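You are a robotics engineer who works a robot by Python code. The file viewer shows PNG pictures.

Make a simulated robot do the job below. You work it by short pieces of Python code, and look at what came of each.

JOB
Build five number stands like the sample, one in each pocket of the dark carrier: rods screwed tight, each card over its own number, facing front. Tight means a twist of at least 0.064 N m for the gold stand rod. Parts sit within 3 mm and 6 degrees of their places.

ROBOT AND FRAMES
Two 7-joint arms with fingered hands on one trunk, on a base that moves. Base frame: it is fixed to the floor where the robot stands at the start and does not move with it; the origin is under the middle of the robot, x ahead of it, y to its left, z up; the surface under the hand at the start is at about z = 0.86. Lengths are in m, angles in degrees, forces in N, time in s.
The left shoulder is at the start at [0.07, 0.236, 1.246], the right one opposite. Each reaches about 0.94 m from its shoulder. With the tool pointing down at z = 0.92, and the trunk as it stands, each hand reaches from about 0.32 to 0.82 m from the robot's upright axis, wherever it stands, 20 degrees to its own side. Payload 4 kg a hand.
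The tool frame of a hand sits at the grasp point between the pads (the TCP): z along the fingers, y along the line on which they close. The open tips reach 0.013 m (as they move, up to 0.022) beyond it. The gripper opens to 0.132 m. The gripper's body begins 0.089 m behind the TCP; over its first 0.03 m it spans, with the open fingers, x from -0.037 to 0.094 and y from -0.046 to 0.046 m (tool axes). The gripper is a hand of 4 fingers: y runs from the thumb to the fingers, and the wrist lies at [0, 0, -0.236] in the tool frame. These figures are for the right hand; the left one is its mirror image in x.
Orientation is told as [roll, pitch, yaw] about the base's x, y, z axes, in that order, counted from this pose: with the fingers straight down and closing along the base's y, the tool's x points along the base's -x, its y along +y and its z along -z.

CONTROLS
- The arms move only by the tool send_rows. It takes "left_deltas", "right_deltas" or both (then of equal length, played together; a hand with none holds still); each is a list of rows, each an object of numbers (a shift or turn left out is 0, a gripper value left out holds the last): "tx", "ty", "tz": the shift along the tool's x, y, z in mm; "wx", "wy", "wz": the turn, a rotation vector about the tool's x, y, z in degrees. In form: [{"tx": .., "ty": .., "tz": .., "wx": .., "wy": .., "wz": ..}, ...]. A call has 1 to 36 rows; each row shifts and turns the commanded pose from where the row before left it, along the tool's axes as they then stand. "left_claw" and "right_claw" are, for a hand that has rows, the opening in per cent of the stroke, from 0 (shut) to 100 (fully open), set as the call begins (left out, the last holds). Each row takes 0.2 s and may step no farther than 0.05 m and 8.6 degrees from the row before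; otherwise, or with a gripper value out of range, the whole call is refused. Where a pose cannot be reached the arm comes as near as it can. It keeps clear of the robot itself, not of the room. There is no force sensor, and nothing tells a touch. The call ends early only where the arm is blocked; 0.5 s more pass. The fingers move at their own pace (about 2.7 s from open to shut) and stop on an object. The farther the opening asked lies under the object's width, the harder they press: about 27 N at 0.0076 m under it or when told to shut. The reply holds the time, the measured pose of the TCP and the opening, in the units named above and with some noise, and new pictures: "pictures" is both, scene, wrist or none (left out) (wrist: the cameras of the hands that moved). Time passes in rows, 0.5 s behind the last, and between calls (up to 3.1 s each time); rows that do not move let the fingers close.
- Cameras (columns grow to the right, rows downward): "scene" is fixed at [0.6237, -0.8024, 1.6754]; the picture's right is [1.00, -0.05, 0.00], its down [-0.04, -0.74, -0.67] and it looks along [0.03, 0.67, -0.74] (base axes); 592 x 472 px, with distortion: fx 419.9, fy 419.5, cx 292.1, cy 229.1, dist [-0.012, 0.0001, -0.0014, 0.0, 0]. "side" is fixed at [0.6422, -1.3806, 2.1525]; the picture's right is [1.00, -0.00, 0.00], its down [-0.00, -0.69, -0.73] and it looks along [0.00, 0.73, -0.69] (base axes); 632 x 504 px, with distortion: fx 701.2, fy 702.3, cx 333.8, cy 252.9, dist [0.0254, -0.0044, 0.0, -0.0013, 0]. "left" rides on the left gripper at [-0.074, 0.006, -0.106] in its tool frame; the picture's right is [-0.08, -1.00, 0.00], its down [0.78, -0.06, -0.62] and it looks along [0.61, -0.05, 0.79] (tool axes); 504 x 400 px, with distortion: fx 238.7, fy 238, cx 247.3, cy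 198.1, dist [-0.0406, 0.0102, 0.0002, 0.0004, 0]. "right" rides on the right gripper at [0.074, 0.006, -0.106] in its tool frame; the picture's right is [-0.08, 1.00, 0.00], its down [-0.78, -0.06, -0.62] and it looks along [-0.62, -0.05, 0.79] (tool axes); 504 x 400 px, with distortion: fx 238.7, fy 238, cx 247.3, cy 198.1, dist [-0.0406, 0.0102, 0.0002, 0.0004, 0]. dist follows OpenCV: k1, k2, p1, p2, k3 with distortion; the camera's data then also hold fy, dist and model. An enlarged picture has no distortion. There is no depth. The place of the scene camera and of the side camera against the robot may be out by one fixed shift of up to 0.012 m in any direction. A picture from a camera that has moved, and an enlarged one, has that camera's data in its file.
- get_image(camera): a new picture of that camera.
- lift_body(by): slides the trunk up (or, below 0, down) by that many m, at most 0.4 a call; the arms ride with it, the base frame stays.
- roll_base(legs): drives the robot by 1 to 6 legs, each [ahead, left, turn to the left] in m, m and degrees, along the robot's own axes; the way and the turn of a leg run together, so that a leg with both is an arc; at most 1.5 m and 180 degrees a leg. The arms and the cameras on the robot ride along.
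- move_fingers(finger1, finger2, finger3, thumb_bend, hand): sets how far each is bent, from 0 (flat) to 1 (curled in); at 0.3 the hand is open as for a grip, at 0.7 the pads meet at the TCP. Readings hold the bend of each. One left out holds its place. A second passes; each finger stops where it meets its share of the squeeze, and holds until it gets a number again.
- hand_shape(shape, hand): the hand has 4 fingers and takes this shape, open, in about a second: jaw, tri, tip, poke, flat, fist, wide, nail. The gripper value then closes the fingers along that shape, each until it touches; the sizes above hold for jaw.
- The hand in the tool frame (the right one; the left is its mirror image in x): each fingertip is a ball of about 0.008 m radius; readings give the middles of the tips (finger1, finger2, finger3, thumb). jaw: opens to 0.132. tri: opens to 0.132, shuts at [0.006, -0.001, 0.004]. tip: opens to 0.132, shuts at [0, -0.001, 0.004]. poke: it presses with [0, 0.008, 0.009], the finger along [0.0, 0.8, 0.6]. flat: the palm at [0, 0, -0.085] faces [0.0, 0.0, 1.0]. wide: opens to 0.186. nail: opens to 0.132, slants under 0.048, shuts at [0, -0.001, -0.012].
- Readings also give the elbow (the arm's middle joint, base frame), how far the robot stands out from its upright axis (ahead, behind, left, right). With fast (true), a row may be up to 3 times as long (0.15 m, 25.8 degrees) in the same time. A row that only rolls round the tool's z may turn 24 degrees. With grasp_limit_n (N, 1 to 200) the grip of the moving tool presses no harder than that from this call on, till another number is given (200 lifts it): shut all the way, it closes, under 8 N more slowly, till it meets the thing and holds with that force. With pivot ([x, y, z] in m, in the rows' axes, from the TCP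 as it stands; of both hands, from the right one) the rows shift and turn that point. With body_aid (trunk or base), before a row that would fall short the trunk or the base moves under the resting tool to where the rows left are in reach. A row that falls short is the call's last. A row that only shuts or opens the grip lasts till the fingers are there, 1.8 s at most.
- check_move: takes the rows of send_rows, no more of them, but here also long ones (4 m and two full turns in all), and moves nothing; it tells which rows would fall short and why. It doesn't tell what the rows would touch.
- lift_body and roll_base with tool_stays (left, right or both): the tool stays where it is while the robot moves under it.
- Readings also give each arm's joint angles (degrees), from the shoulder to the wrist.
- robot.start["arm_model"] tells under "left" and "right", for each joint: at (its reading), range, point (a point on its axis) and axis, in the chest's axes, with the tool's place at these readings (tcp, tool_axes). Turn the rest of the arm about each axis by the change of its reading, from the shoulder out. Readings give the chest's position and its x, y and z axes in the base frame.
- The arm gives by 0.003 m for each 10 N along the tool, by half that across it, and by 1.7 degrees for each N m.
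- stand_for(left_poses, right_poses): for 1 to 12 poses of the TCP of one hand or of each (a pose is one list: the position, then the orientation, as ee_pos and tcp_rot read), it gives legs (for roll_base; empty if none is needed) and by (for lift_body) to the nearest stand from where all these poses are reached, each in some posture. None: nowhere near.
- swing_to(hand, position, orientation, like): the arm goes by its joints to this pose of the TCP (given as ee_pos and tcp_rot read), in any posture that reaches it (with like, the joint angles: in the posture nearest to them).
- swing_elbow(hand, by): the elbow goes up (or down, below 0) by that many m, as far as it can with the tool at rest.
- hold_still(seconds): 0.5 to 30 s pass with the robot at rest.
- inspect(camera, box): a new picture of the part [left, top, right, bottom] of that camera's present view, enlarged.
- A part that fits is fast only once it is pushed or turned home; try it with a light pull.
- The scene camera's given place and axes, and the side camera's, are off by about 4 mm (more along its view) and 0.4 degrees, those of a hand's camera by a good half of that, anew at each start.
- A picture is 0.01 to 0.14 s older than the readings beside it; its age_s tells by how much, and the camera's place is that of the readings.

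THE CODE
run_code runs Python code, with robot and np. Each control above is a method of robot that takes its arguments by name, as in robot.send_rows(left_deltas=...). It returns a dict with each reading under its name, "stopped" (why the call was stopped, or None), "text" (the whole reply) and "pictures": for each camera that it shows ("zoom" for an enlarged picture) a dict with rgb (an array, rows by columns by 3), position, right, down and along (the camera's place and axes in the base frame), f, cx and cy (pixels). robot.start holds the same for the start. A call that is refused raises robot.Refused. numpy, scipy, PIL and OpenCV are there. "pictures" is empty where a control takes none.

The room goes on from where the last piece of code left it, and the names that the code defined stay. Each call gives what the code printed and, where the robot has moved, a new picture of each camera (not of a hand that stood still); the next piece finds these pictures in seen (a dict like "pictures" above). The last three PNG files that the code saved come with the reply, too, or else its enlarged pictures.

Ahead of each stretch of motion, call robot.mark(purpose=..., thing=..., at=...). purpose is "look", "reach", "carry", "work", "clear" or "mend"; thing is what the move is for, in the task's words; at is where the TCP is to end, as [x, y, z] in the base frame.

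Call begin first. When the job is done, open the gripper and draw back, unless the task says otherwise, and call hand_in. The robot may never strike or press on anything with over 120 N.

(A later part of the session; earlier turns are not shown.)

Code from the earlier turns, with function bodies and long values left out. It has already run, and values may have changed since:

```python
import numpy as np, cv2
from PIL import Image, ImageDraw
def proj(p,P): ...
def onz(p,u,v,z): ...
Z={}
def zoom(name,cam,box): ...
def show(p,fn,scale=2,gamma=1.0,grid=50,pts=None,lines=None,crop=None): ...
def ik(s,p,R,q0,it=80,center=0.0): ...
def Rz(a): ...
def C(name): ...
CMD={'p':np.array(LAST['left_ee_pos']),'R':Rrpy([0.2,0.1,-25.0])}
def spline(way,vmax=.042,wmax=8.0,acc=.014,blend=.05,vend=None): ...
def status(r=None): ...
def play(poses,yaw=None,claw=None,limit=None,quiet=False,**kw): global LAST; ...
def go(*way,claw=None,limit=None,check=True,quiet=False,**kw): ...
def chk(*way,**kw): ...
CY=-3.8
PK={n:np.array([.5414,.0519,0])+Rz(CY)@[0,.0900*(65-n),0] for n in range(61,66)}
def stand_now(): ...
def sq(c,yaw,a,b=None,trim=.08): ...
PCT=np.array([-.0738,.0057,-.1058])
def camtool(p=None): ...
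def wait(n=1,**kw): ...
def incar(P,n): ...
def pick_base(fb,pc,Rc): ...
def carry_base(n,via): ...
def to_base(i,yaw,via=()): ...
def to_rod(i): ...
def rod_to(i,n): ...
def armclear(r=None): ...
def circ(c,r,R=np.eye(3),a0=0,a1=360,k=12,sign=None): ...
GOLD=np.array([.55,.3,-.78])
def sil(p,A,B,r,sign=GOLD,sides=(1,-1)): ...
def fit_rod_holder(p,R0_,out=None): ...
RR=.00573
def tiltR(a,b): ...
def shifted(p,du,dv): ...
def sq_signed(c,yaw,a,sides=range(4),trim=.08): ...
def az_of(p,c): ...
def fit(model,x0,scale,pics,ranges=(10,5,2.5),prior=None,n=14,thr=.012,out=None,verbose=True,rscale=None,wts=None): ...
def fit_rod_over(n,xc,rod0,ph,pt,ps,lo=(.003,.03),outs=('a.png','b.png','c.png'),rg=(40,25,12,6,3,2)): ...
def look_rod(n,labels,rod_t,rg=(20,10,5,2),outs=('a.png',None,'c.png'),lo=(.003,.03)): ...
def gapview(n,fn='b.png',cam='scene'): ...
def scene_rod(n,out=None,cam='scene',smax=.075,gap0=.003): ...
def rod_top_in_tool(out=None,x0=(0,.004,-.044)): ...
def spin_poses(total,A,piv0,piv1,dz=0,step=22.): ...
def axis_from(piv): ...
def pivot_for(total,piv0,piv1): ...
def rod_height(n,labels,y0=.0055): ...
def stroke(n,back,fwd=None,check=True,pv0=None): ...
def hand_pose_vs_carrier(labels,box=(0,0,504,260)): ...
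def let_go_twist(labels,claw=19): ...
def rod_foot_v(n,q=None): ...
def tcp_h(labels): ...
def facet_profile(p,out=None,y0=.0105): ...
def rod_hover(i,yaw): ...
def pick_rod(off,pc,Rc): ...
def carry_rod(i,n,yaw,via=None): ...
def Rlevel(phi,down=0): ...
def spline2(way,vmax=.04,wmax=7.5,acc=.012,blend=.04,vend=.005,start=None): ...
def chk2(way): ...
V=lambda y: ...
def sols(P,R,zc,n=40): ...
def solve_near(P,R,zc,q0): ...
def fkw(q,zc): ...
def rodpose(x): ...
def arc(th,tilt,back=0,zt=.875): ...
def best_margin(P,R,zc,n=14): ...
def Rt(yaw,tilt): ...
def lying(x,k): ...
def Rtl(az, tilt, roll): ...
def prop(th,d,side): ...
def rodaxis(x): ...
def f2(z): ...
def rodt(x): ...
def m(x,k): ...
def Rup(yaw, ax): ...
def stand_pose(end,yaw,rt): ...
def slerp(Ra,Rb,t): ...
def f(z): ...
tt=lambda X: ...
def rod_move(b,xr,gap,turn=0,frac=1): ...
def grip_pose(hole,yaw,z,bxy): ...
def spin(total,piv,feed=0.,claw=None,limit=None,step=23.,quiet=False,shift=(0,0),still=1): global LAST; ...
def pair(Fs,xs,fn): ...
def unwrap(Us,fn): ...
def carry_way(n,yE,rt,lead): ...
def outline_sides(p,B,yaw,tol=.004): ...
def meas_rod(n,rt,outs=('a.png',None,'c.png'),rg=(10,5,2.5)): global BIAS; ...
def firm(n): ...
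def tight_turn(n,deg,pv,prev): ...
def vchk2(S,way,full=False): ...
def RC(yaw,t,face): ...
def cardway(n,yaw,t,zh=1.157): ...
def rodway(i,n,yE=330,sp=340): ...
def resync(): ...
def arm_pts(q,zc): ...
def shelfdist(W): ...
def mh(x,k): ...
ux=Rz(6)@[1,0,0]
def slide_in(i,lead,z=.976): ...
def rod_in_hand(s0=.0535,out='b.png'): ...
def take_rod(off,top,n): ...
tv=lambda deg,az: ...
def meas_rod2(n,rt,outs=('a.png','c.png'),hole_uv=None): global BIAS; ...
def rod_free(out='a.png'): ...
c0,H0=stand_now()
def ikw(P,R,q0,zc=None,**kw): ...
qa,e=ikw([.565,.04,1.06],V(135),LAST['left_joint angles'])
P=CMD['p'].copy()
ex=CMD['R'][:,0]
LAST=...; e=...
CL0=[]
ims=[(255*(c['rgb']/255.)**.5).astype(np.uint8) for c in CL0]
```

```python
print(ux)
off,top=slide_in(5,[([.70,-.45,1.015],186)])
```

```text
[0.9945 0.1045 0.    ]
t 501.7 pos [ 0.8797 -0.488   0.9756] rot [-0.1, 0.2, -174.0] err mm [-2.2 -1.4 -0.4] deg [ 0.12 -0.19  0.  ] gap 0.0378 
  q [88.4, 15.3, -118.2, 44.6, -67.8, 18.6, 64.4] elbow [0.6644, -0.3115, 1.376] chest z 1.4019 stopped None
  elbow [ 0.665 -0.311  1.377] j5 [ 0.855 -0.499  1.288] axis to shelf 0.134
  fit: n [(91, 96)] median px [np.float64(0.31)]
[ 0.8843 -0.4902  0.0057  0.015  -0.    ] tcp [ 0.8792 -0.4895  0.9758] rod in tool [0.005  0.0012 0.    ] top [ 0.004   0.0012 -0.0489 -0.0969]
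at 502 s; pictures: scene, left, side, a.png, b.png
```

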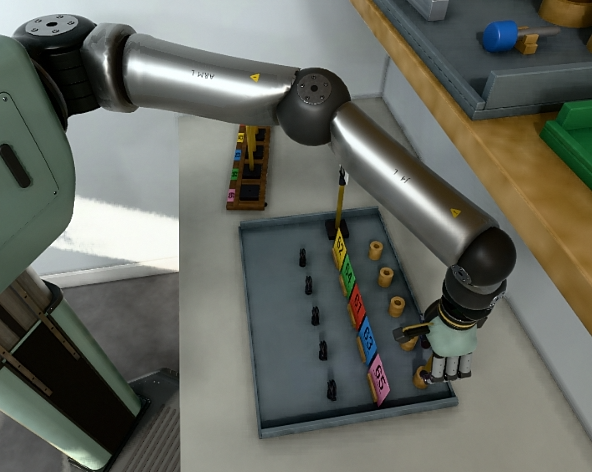

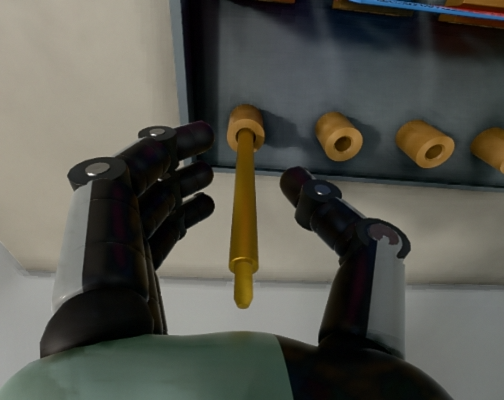

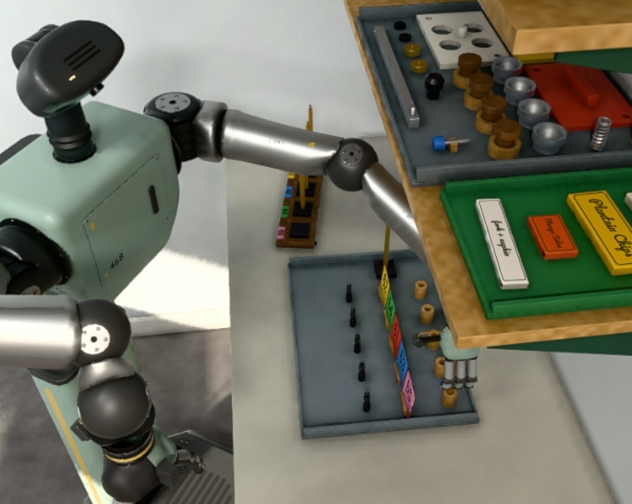

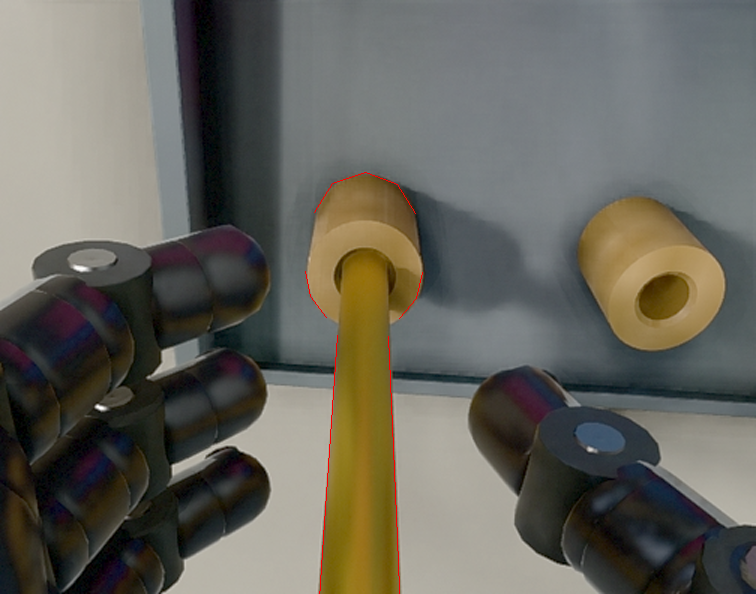

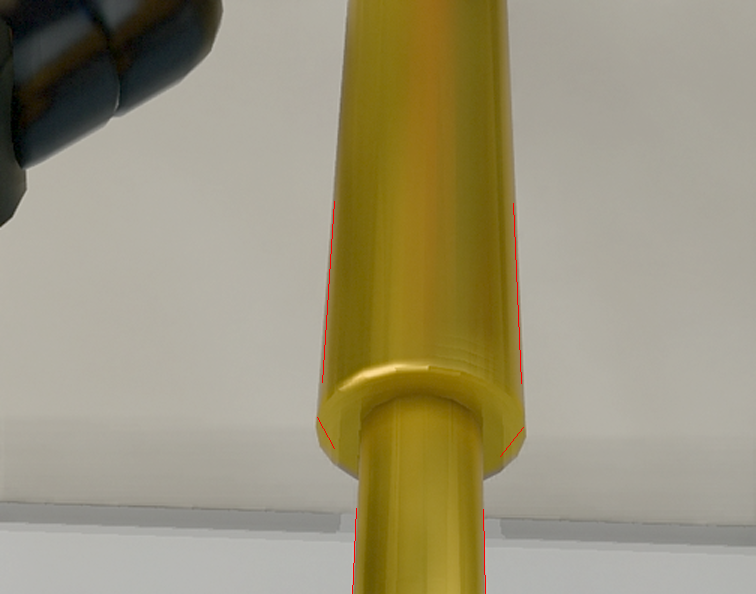

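```python
P=CMD['p']+CMD['R']@[.004,off[1]-.0038,0]
play([(P,CMD['R'])],quiet=True); wait(2,claw=0,limit=14,quiet=True); t=np.array(LAST['left_fingertips']); print(t,np.linalg.norm(t[1]-t[3])); top=rod_top_in_tool(x0=(0,.004,top[2]),out='b.png'); print(top)
T=tv(25,-40); yaw=328
G=np.r_[PK[65][:2]+[.0003,-.0006],1.016]-V(yaw)@[0,.004,0]-[0,.003,0]
way=[([P[0],P[1],1.03],186),([P[0]-.025,P[1]+.02,1.055],190,T*.8),([.82,-.435,1.068],193,T),([.72,-.35,1.068],205,T),([.635,-.22,1.05],245,T*.3),([.565,-.08,1.035],300),([*G[:2]+[0,-.02],1.028],yaw-3),(G,yaw)]
poses=spline(way,vend=.005,acc=.008,blend=.03); q=LAST['left_joint angles']
for Pp,R in poses:
    q,e=ikw(Pp,R,q); W,_,_=arm_pts(q,c0[2]); st=Pp+R@[0,0,.114]
    print(Pp.round(3),'stud',st.round(3),'elbow',W[3].round(3),round(shelfdist(W),3),q.round(0),round(e,4))
print(chk(*way,vend=.005,acc=.008,blend=.03))
```

```text
[[-0.023   0.0003  0.0036]
 [ 0.      0.0159  0.0043]
 [ 0.023   0.0027  0.0034]
 [ 0.0003 -0.0102  0.0021]] 0.026194274183492853
[-0.0009  0.0009 -0.0503 -1.5541]
[ 0.886 -0.484  0.984] stud [ 0.886 -0.484  0.87 ] elbow [ 0.66  -0.321  1.376] 0.137 [  88.   13. -120.   40.  -69.   22.   62.] 0.0
[ 0.886 -0.484  0.999] stud [ 0.886 -0.484  0.885] elbow [ 0.662 -0.316  1.387] 0.127 [  90.   14. -119.   41.  -70.   21.   62.] 0.0
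[ 0.884 -0.483  1.022] stud [ 0.886 -0.484  0.908] elbow [ 0.667 -0.298  1.404] 0.108 [  93.   17. -117.   47.  -71.   19.   64.] 0.0
[ 0.877 -0.477  1.038] stud [ 0.887 -0.485  0.925] elbow [ 0.675 -0.239  1.415] 0.092 [  94.   27. -111.   64.  -69.    9.   71.] 0.0
[ 0.868 -0.47   1.047] stud [ 0.889 -0.487  0.937] elbow [ 0.673 -0.183  1.417] 0.09 [  95.   36. -108.   79.  -64.    0.   78.] 0.0
[ 0.849 -0.455  1.059] stud [ 0.88  -0.482  0.952] elbow [ 0.662 -0.127  1.415] 0.092 [  95.   46. -106.   94.  -59.   -9.   83.] 0.0
[ 0.817 -0.432  1.067] stud [ 0.853 -0.462  0.963] elbow [ 0.646 -0.082  1.414] 0.097 [  95.   54. -106.  107.  -58.  -15.   88.] 0.0
[ 0.786 -0.406  1.068] stud [ 0.822 -0.437  0.965] elbow [ 0.629 -0.049  1.411] 0.104 [  95.   60. -106.  115.  -59.  -18.   93.] 0.0
[ 0.755 -0.379  1.068] stud [ 0.791 -0.41   0.965] elbow [ 0.61  -0.02   1.409] 0.113 [  95.   65. -106.  123.  -60.  -20.   98.] 0.0
[ 0.724 -0.352  1.068] stud [ 0.761 -0.383  0.964] elbow [0.589 0.008 1.406] 0.126 [  96.   71. -106.  129.  -61.  -21.  103.] 0.0
[ 0.704 -0.326  1.065] stud [ 0.737 -0.353  0.959] elbow [0.573 0.024 1.405] 0.136 [  96.   75. -107.  132.  -64.  -20.  110.] 0.0
[ 0.689 -0.303  1.061] stud [ 0.717 -0.326  0.953] elbow [0.561 0.035 1.404] 0.144 [  97.   78. -107.  133.  -67.  -18.  117.] 0.0
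[ 0.674 -0.28   1.058] stud [ 0.698 -0.3    0.948] elbow [0.549 0.046 1.403] 0.151 [  97.   80. -107.  135.  -70.  -15.  123.] 0.0
[ 0.659 -0.257  1.055] stud [ 0.678 -0.273  0.944] elbow [0.536 0.056 1.401] 0.156 [  97.   83. -107.  136.  -73.  -14.  129.] 0.0
[ 0.644 -0.234  1.052] stud [ 0.658 -0.246  0.939] elbow [0.523 0.066 1.399] 0.16 [  98.   86. -107.  137.  -75.  -12.  135.] 0.0
[ 0.631 -0.212  1.049] stud [ 0.642 -0.221  0.936] elbow [0.507 0.076 1.396] 0.162 [  98.   89. -107.  137.  -77.  -11.  140.] 0.0
[ 0.621 -0.192  1.047] stud [ 0.63  -0.2    0.934] elbow [0.489 0.086 1.393] 0.166 [  98.   92. -107.  138.  -79.  -10.  145.] 0.0
[ 0.611 -0.173  1.045] stud [ 0.619 -0.179  0.931] elbow [0.469 0.096 1.39 ] 0.169 [  98.   96. -107.  138.  -80.  -10.  150.] 0.0
[ 0.602 -0.153  1.043] stud [ 0.608 -0.158  0.929] elbow [0.448 0.104 1.388] 0.173 [  97.  100. -107.  138.  -81.  -10.  154.] 0.0
[ 0.592 -0.134  1.041] stud [ 0.596 -0.138  0.927] elbow [0.428 0.111 1.385] 0.176 [  97.  103. -107.  138.  -82.  -10.  158.] 0.0
[ 0.582 -0.114  1.039] stud [ 0.585 -0.117  0.925] elbow [0.408 0.116 1.383] 0.18 [  97.  107. -107.  138.  -83.   -9.  162.] 0.0
[ 0.572 -0.095  1.037] stud [ 0.574 -0.096  0.923] elbow [0.388 0.12  1.385] 0.184 [  94.  110. -105.  138.  -83.   -9.  166.] 0.0001
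[ 0.563 -0.071  1.034] stud [ 0.563 -0.071  0.92 ] elbow [0.364 0.124 1.387] 0.188 [  93.  114. -104.  136.  -83.   -9.  169.] 0.0001
[ 0.555 -0.04   1.032] stud [ 0.555 -0.04   0.918] elbow [0.331 0.126 1.386] 0.192 [  93.  119. -104.  134.  -83.   -9.  169.] 0.0
[ 0.548 -0.011  1.03 ] stud [ 0.548 -0.011  0.916] elbow [0.306 0.125 1.385] 0.197 [  93.  124. -104.  131.  -82.   -9.  169.] 0.0
[0.543 0.012 1.029] stud [0.543 0.012 0.915] elbow [0.289 0.124 1.385] 0.2 [  92.  126. -103.  129.  -82.   -8.  169.] 0.0
[0.54  0.03  1.024] stud [0.54 0.03 0.91] elbow [0.278 0.123 1.384] 0.204 [  92.  128. -104.  126.  -81.   -8.  168.] 0.0
[0.54  0.041 1.018] stud [0.54  0.041 0.904] elbow [0.275 0.122 1.383] 0.209 [  93.  129. -105.  124.  -80.   -8.  167.] 0.0
[0.54  0.045 1.016] stud [0.54  0.045 0.902] elbow [0.274 0.122 1.383] 0.211 [  93.  129. -105.  123.  -80.   -9.  167.] 0.0001
(29, 'every row is in reach')
at 505 s; pictures: scene, left, side, b.png
```

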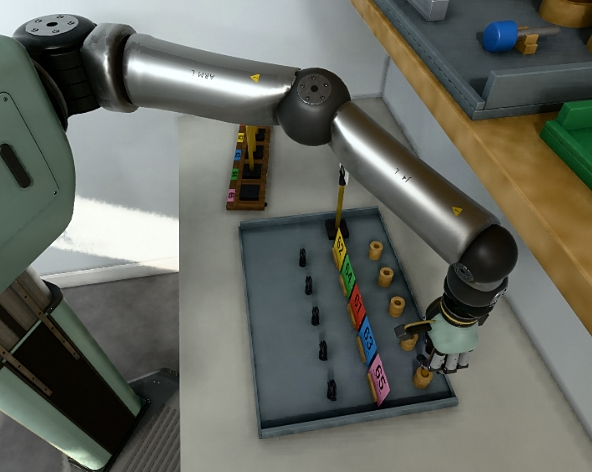

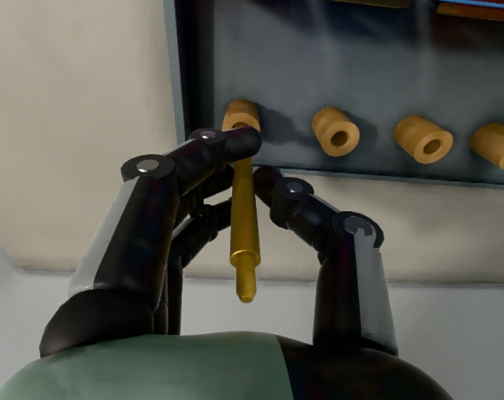

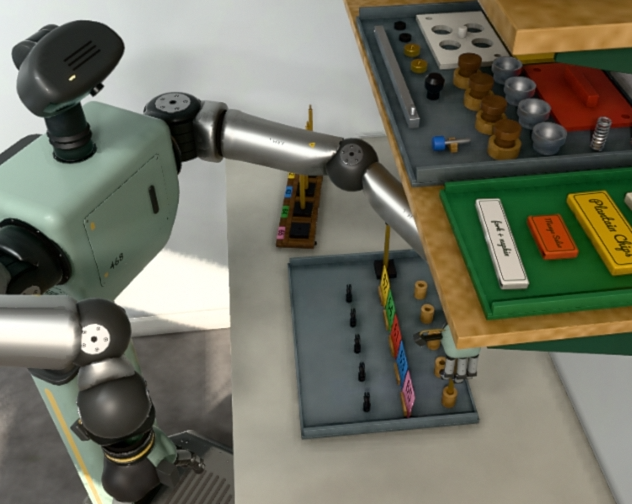

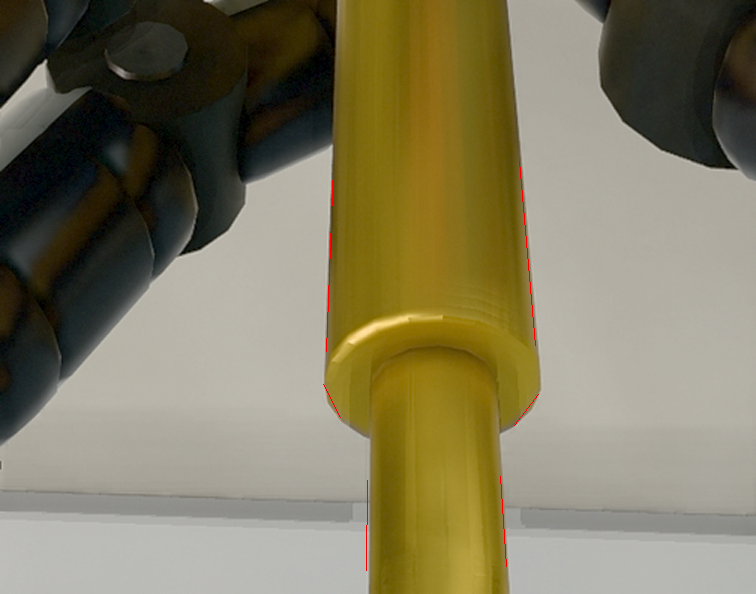

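```python
way=[([P[0],P[1],1.026],186),([P[0]-.03,P[1]+.024,1.04],190,T),([.81,-.425,1.061],193,T),([.72,-.35,1.064],205,T),([.635,-.22,1.05],245,T*.3),([.565,-.08,1.035],300),([*G[:2]+[0,-.02],1.028],yaw-3),(G,yaw)]
poses=spline(way,vend=.005,acc=.008,blend=.02); q=LAST['left_joint angles']; best=9
for Pp,R in poses[:12]:
    q,e=ikw(Pp,R,q); W,_,_=arm_pts(q,c0[2]); st=Pp+R@[0,0,.111]; best=min(best,shelfdist(W)); print(st.round(3),round(shelfdist(W),3))
assert best>.095
robot.mark(purpose='carry',thing='gold stand rod',at=[float(v) for v in G])
go(*way,vend=.005,acc=.008,blend=.02); armclear()
rod_t=rod_in_hand(.054); b,xr,x0=meas_rod2(65,rod_t)
```

```text
[ 0.886 -0.484  0.873] 0.137
[ 0.886 -0.484  0.889] 0.126
[ 0.886 -0.484  0.912] 0.107
[ 0.888 -0.486  0.92 ] 0.096
[ 0.89  -0.488  0.927] 0.096
[ 0.891 -0.489  0.936] 0.102
[ 0.864 -0.469  0.952] 0.101
[ 0.833 -0.444  0.961] 0.103
[ 0.801 -0.418  0.962] 0.111
[ 0.769 -0.391  0.963] 0.123
[ 0.742 -0.361  0.96 ] 0.134
[ 0.723 -0.334  0.955] 0.142
t 511.3 pos [0.5395 0.0459 1.0142] rot [-0.2, 0.0, -32.2] err mm [-0.1  1.  -1.8] deg [-0.17  0.11 -0.2 ] gap 0.0 
  q [74.0, 126.7, -99.2, 123.8, -66.2, -4.0, 168.2] elbow [0.2924, 0.1167, 1.4456] chest z 1.3981 stopped None
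  elbow [0.291 0.123 1.443] j5 [0.54  0.054 1.329] axis to shelf 0.214
pinch x,y [0. 3.] to shoulder 54.7 lean [1.2 1.7]
edges [ 0.542   0.0526  0.8935 -3.798 ] hole [0.5425 0.0523 0.003 ]
shift [3.2 2.4] 
by hand camera alone [-0.7 -8.4 21.1] [-2.3 -0.1] | both [-0.75 -8.03 21.48] tilt [-2.32 -1.49]
at 511 s; pictures: scene, left, side, b.png, a.png, c.png
```

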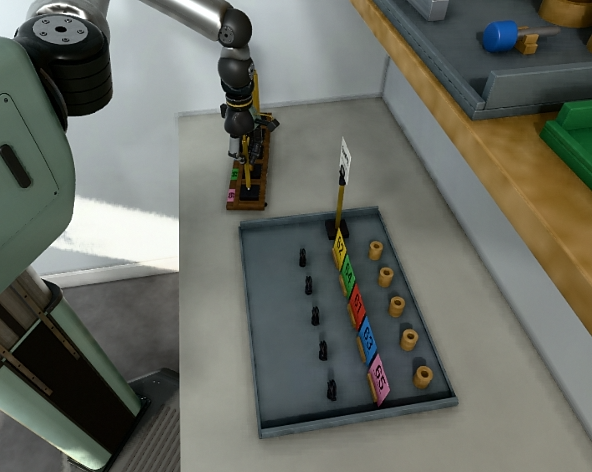

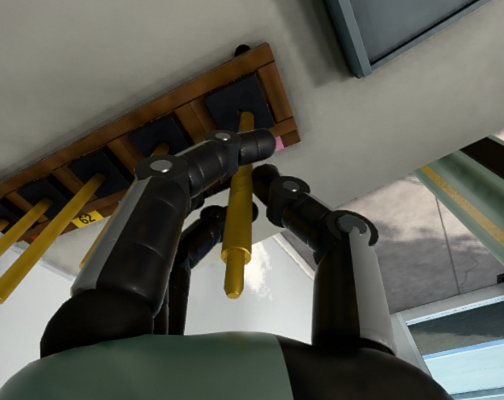

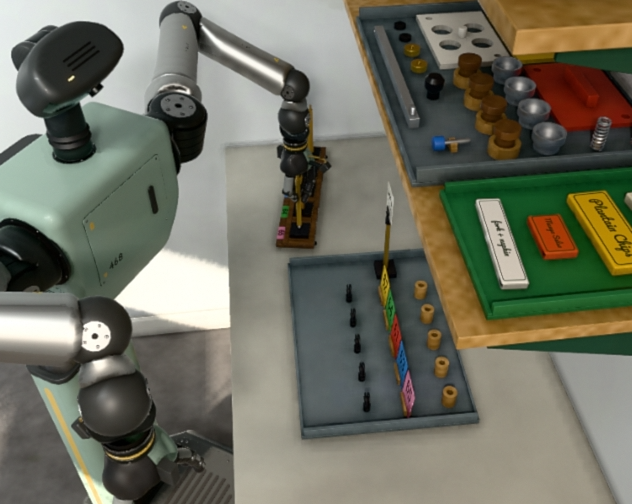

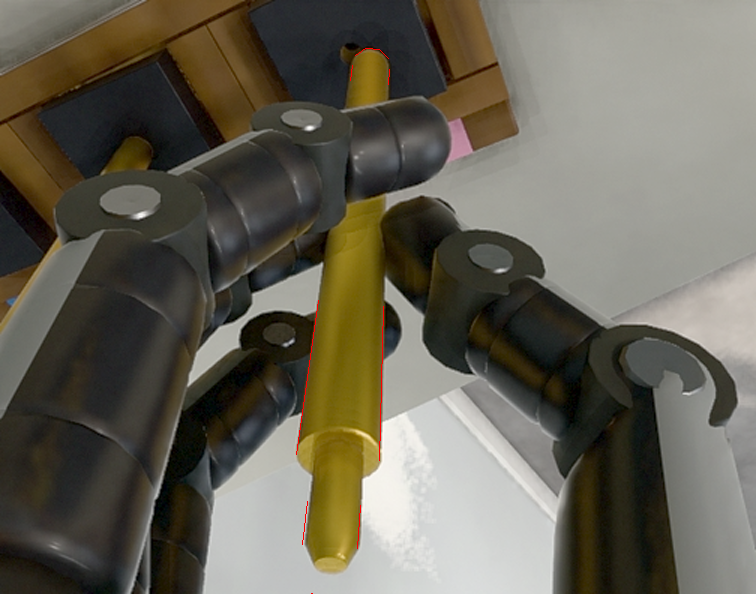

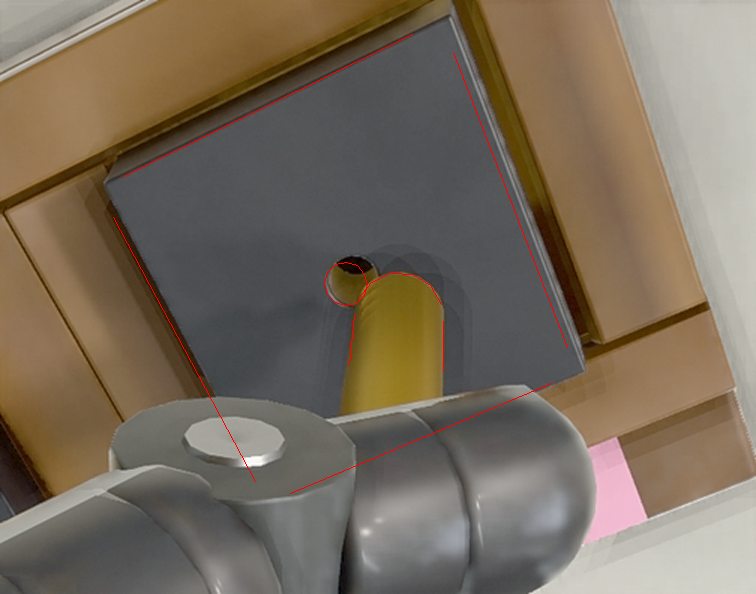

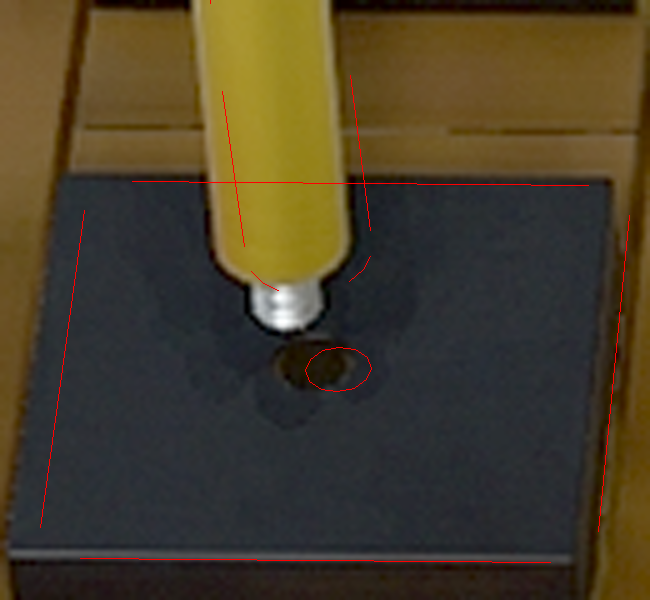

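```python
def refit(n,rt,huv,suv,crop0,outs=('a.png','c.png')):
    ph=Z['lb2']; ps=C('sc_g'); pc,Rc=camtool(ph)
    B=onz(ph,(huv[0]+.5)/1.5-.5,(huv[1]+.5)/1.5-.5,.8935); b=np.r_[B,CY]
    uv=np.array(crop0)+(np.array(suv)+.5)/5-.5; sh=uv-proj(ps,B)[0]; p2=shifted(ps,*sh)
    ax=Rc@rt[1]; end=pc+Rc@rt[0]; tl=[-np.degrees(np.arcsin(ax[1])),np.degrees(np.arctan2(ax[0],ax[2]))]
    def m(x,k):
        R=tiltR(x[3],x[4]); o=B+x[:3]; at=lambda s:o+R[:,2]*s; p=(ph,p2)[k]
        v=np.array(p['position'])-o; v-=R[:,2]*(v@R[:,2]); v/=np.linalg.norm(v); Ra=np.c_[v,np.cross(R[:,2],v),R[:,2]]
        if k==0: return p,sil(p,at(.002),at(.017),RR)+circ(at(.0002),RR-.0002,Ra,-70,70,5,GOLD)
        return p,sil(p,at(.002),at(.02),RR+.0002)+sil(p,at(.03),at(.07),RR+.0002)+circ(at(.0002),RR,Ra,35,75,2,GOLD)+circ(at(.0002),RR,Ra,-75,-35,2,GOLD)
    x0=np.r_[end-B,tl]
    x=fit(m,x0,[.001]*3+[1,1],[ph,p2],ranges=(14,10,5,2.5),n=8,rscale=[1,.5],wts=[1,1.5],prior=[.003,.003,.003,.25,1],verbose=False)
    ex=sq(B,CY,.0512)+circ(B,.0036)
    show(ph,outs[0],scale=1.5,gamma=.6,grid=0,lines=[np.array(e[:2]) for e in ex+m(x,0)[1]])
    u,v=crop0; show(p2,outs[1],scale=5,gamma=.55,grid=0,crop=(u,v,u+130,v+120),lines=[np.array(e[:2]) for e in ex+m(x,1)[1]])
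    print('B',B,'shift',sh.round(1),'\nby hand camera alone',(x0[:3]*1000).round(1),np.round(tl,1),'| both',(x[:3]*1000).round(2),'tilt',x[3:].round(2))
    return b,x,x0
u,v=proj(shifted(C('sc_g'),3.2,2.4),b[:3]+[0,0,.008])[0].astype(int); crop0=(u-65,v-60)
b,xr,x0=refit(65,rod_t,(352.5,280.5),(314,364),crop0)
```

```text
B [0.5426 0.0513 0.8935] shift [-1.7 -0.2] 
by hand camera alone [-0.7 -7.3 21.1] [-2.3 -0.1] | both [-0.88 -7.01 21.38] tilt [-2.29  0.45]
at 511 s; pictures: a.png, c.png
```

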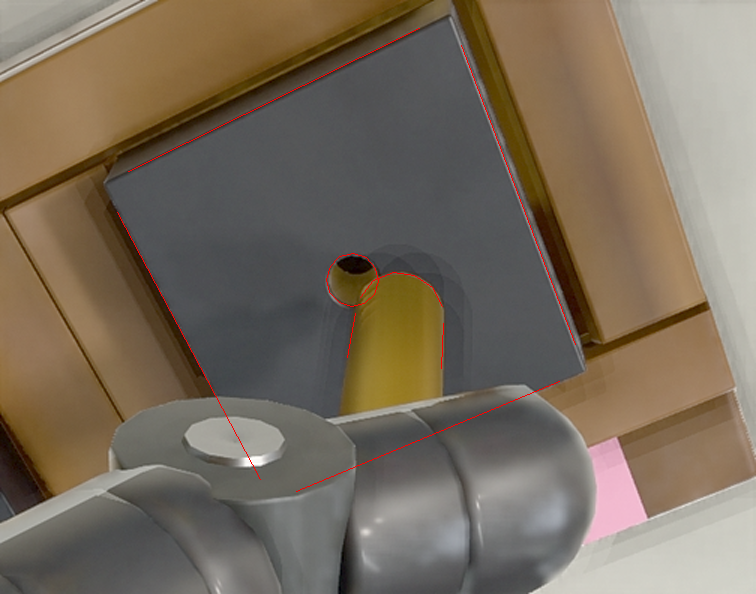

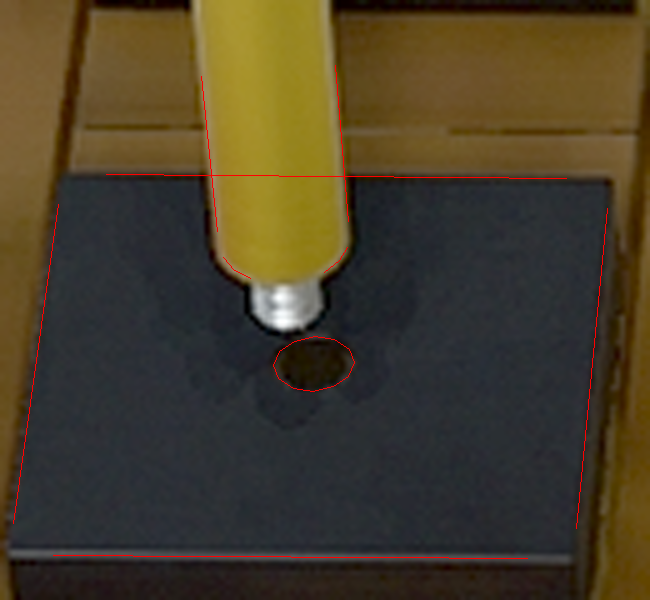

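```python
xr[0]=-.0011
Pa,Ra=rod_move(b,xr,.0125); P_,R_=CMD['p'].copy(),CMD['R']
play([(P_+(Pa-P_)*t,slerp(R_,Ra,t)) for t in(.35,.8,1)])
rod_t=rod_in_hand(.052); b,xr,x0=meas_rod2(65,rod_t)
```

```text
t 512.2 pos [0.5398 0.0487 1.0057] rot [2.0, 0.9, -32.2] err mm [-0.1  0.8 -1.4] deg [-0.12  0.16 -0.21] gap 0.0 
  q [73.6, 125.7, -100.6, 124.3, -65.1, -7.4, 169.3] elbow [0.2971, 0.1203, 1.4416] chest z 1.3981 stopped None
pinch x,y [0.1 3.2] to shoulder 51.8 lean [0.9 1.5]
edges [ 0.5409  0.0511  0.8935 -3.7979] hole [0.5406 0.0512 0.0035]
shift [3.4 0.1] 
by hand camera alone [2.8 0.5 9.7] [ 0.5 -0.3] | both [ 2.36  0.36 10.55] tilt [ 0.45 -1.9 ]
at 512 s; pictures: scene, left, side, b.png, a.png, c.png
```

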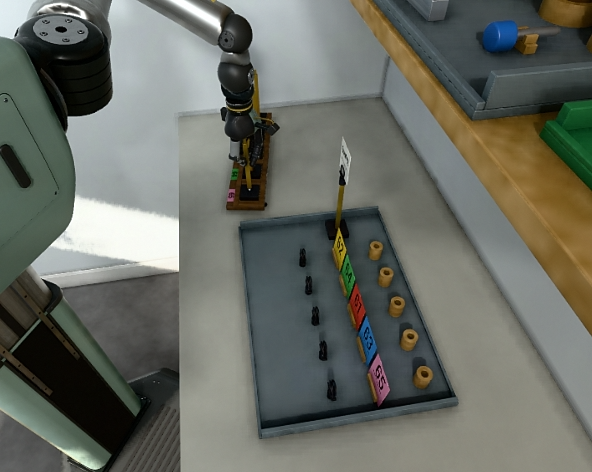

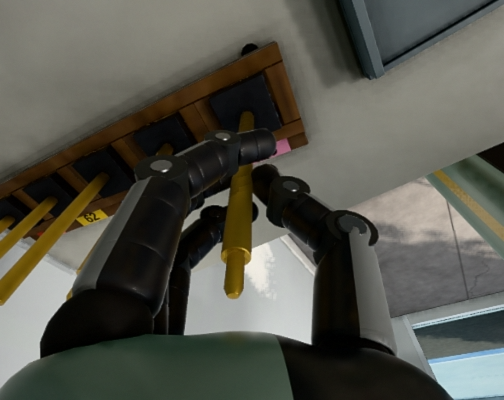

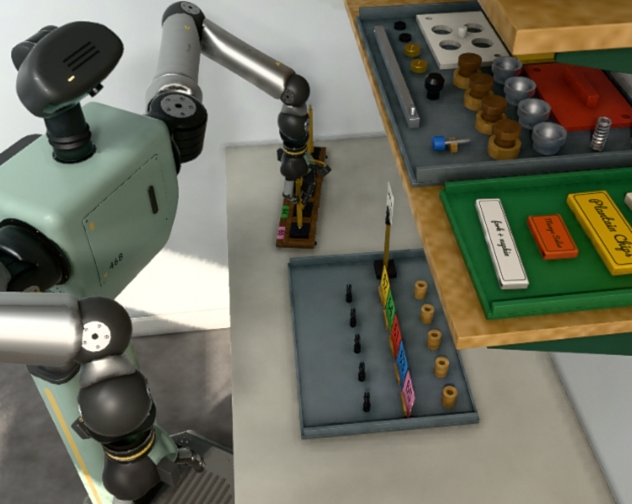

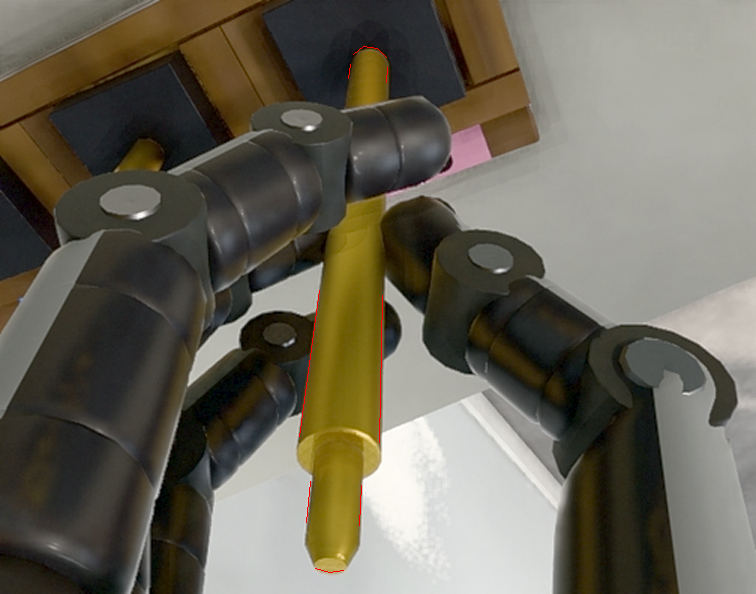

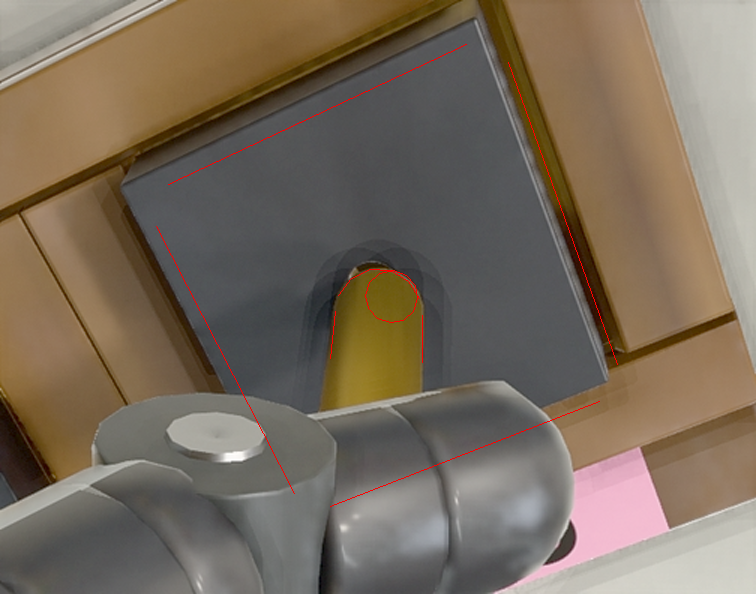

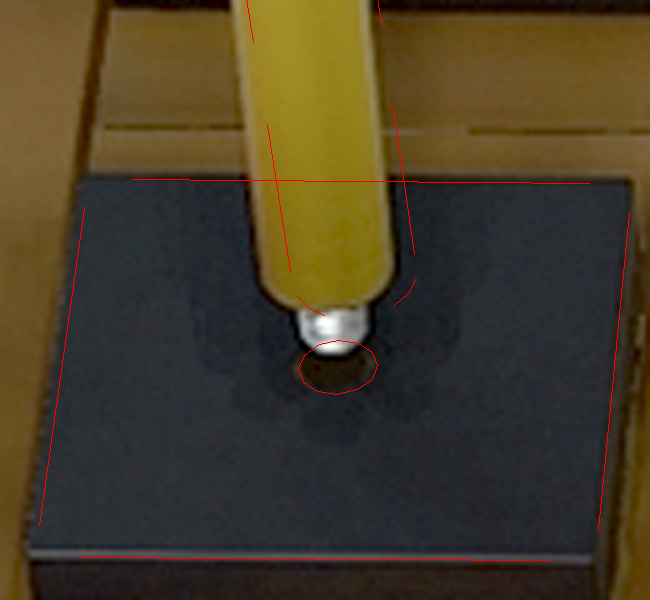

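```python
u,v=proj(shifted(C('sc_g'),3.4,.1),b[:3]+[0,0,.008])[0].astype(int); crop0=(u-65,v-60)
b,xr,x0=refit(65,rod_t,(373.1,288.1),(334,365),crop0)
```

```text
B [0.5429 0.0529 0.8935] shift [-2.4  2.4] 
by hand camera alone [ 0.5 -1.2  9.7] [ 0.5 -0.3] | both [ 0.78 -1.93 13.4 ] tilt [0.43 0.22]
at 512 s; pictures: a.png, c.png
```

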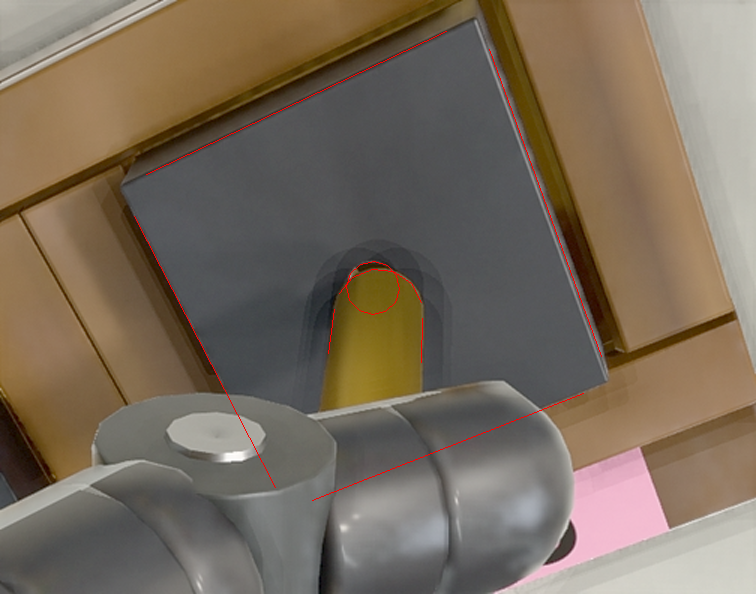

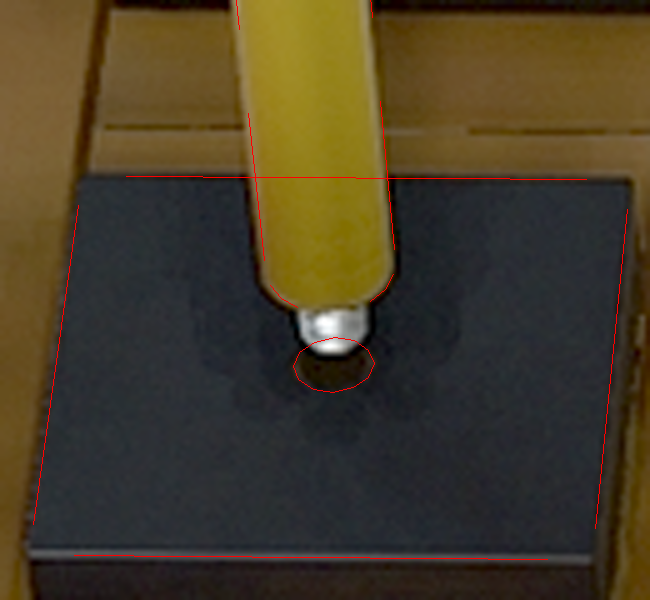

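```python
P_,R_=CMD['p'].copy(),CMD['R']
play([(P_+np.array(d)/1000,R_) for d in((-.4,.9,-1),(-.4,.9,-3),(-.4,.9,-5.2),(-.4,.9,-7),(-.4,.9,-8))])
scene_rod(65,out='c.png',gap0=.005); rod_t=rod_in_hand(.052)
```

```text
t 513.5 pos [0.5406 0.0496 0.9995] rot [2.0, 0.9, -32.2] err mm [1.1 0.8 0.4] deg [-0.12  0.16 -0.21] gap 0.0 
  q [73.5, 125.4, -101.9, 123.7, -63.9, -7.9, 168.8] elbow [0.3012, 0.1203, 1.4418] chest z 1.3981 stopped None
stand 65 base xy mm [ 1.3 -1.3] yaw -4.0 | rod dx -0.27 gap 7.29 lean x 0.15
pinch x,y [0.1 3. ] to shoulder 51.9 lean [0.8 1.7]
at 514 s; pictures: scene, left, side, c.png, b.png
```

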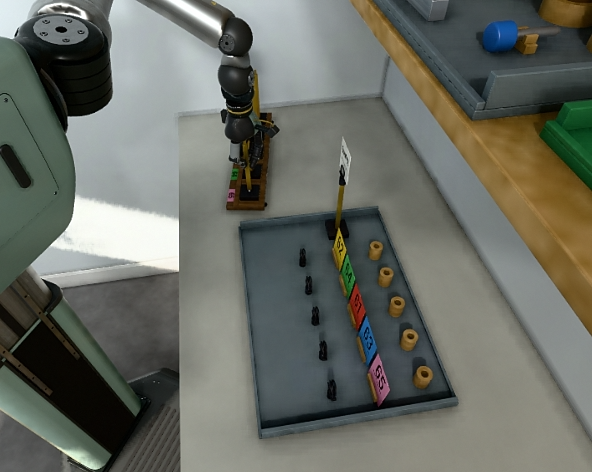

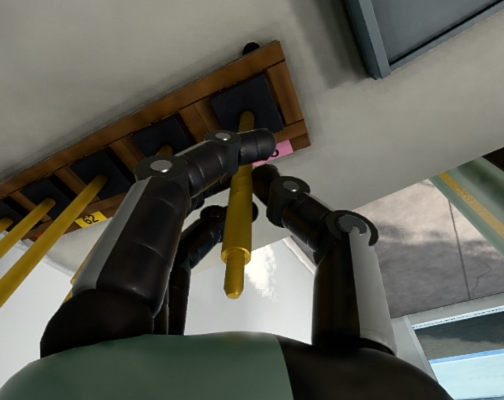

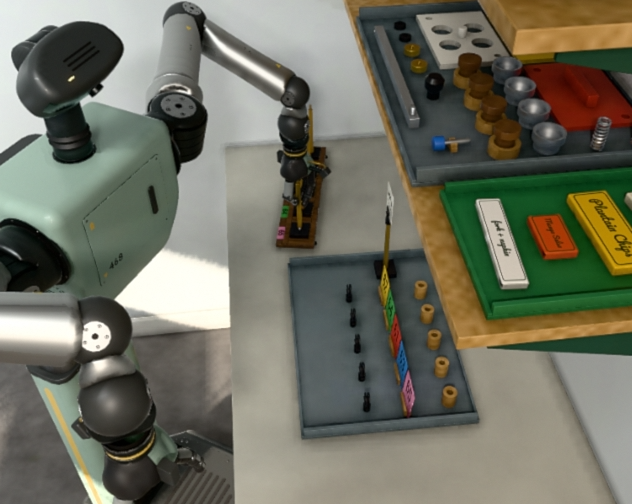

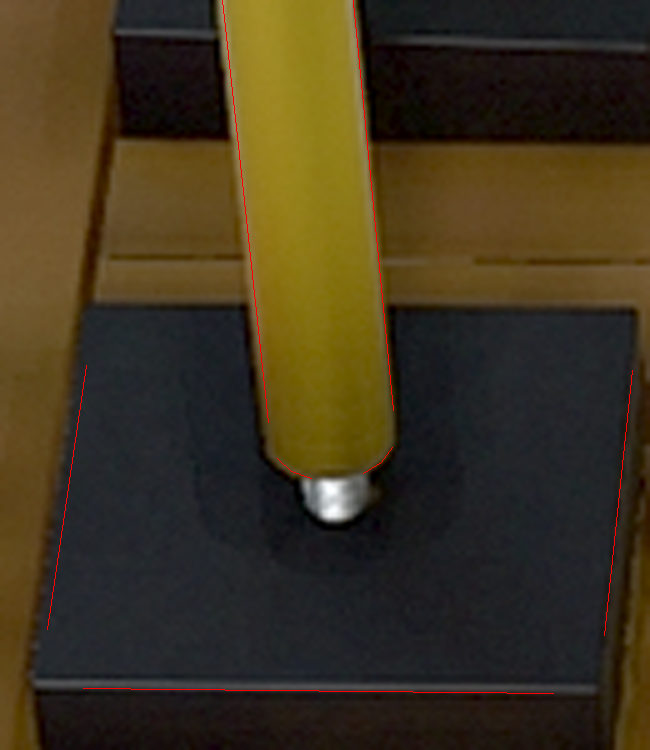

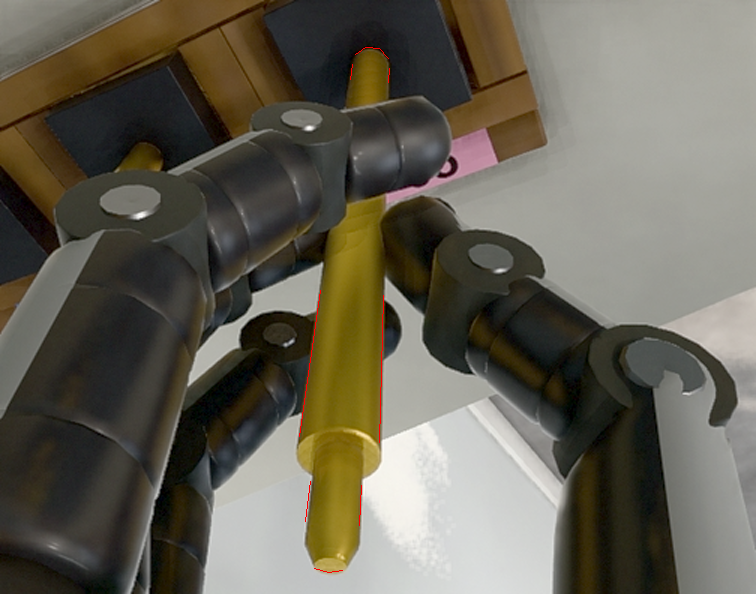

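```python
robot.mark(purpose='work',thing='gold stand rod',at=[float(v) for v in CMD['p']-[0,0,.003]])
P_,R_=CMD['p'].copy(),CMD['R']; pin=np.array([0,.003,.0045]); pp=P_+R_@pin; Rv=V(328)
play([(pp-[0,0,dz]-slerp(R_,Rv,t)@pin,slerp(R_,Rv,t)) for t,dz in((0,.0015),(.4,.003),(1,.0036))],yaw=328,quiet=True); scene_rod(65,gap0=.005)
spin(290,[0,.0036],feed=.0008); status(); armclear(); scene_rod(65,out='c.png',gap0=.004); print('top',rod_top_in_tool(x0=(0,.004,-.048)))
```

```text
stand 65 base xy mm [-0.2 -1.4] yaw -4.8 | rod dx 1.28 gap 4.88 lean x 0.29
spin 290 rows 14 dt 3.2 J7 -117.7 tips [-0.005, 0.0138, -0.0106]
t 517.6 pos [0.543  0.0509 0.9956] rot [0.1, -0.1, 37.3] err mm [-0.7  1.7  0.8] deg [ 0.14 -0.02 -0.7 ] gap 0.0 
  q [42.1, 122.6, -90.3, 122.6, -41.8, -0.2, -117.7] elbow [0.3613, 0.1004, 1.5186] chest z 1.4013 stopped None
  elbow [0.358 0.103 1.52 ] j5 [0.541 0.052 1.312] axis to shelf 0.217
stand 65 base xy mm [ 1.4 -1.3] yaw -4.3 | rod dx -0.3 gap 3.83 lean x 1.0
top [-0.0006  0.0033 -0.0494 -0.0996]
at 518 s; pictures: scene, left, side, c.png
```

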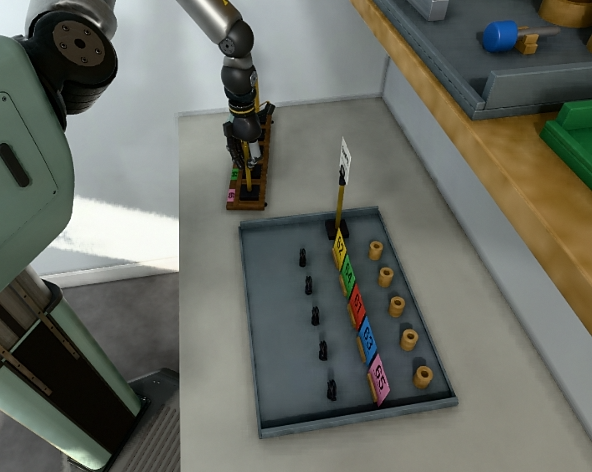

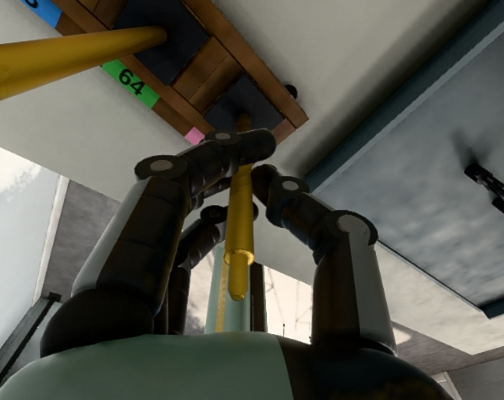

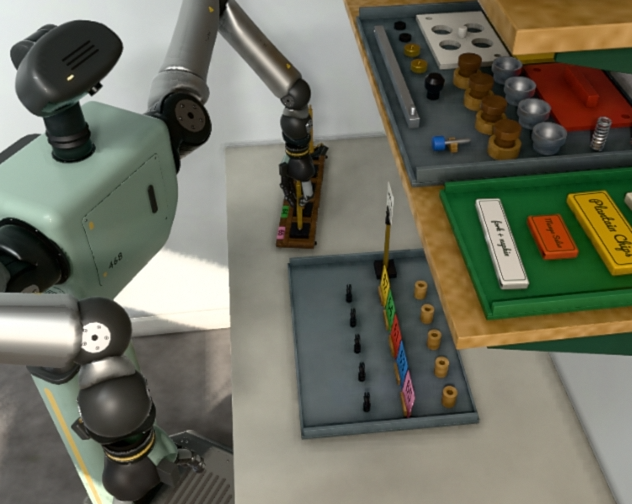

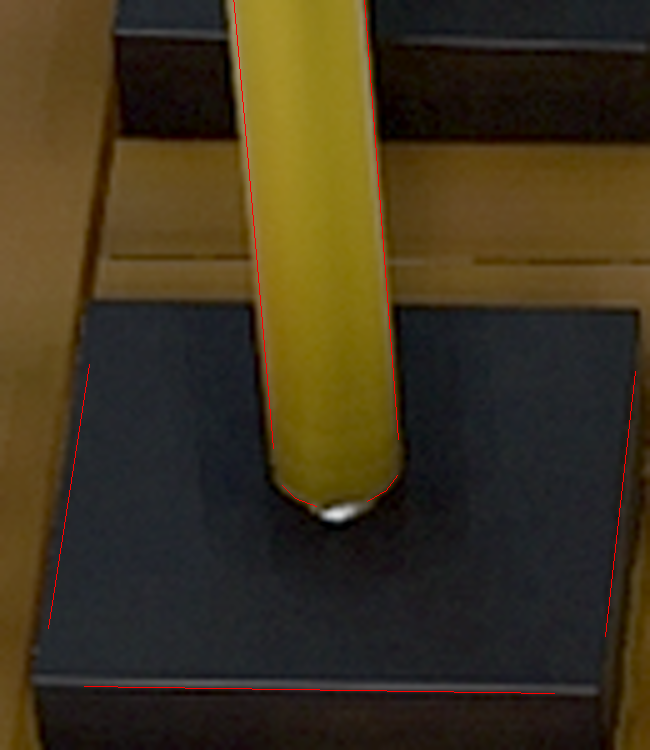

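```python
PV=np.array([0,.004])
spin(28,[0,.0036],feed=.0002); armclear()
spin(-316,[0,.0036],feed=-.0005,claw=19,limit=27); status(); armclear(); top=rod_top_in_tool(x0=(0,.004,-.048),out='b.png'); print('top',top); x=rod_free(); scene_rod(65,gap0=.004)
```

```text
spin 28 rows 3 dt 1.0 J7 -145.0 tips [-0.005, 0.0138, -0.0106]
  elbow [0.362 0.1   1.526] j5 [0.538 0.052 1.311] axis to shelf 0.217
spin -316 rows 17 dt 4.9 J7 165.0 tips [0.0205, 0.0205, -0.0217]
t 523.5 pos [0.5404 0.0502 0.9939] rot [0.0, 0.1, -33.9] err mm [ 1.   1.1 -1.2] deg [0.06 0.08 0.1 ] gap 0.0251 
  q [74.1, 125.5, -103.0, 121.7, -62.9, -5.3, 165.0] elbow [0.3, 0.1215, 1.439] chest z 1.3975 stopped None
  elbow [0.297 0.123 1.438] j5 [0.54  0.061 1.309] axis to shelf 0.23
top [ 0.0003  0.0037 -0.0506  0.24  ]
yaw 326 rod axis in tool mm [ 1.7  3.6 51.2] base-frame offset from pivot [-1.6  0.7  0. ]
stand 65 base xy mm [ 1.3 -1.4] yaw -4.3 | rod dx -0.5 gap 3.55 lean x 0.6
at 523 s; pictures: scene, left, side, b.png, a.png
```

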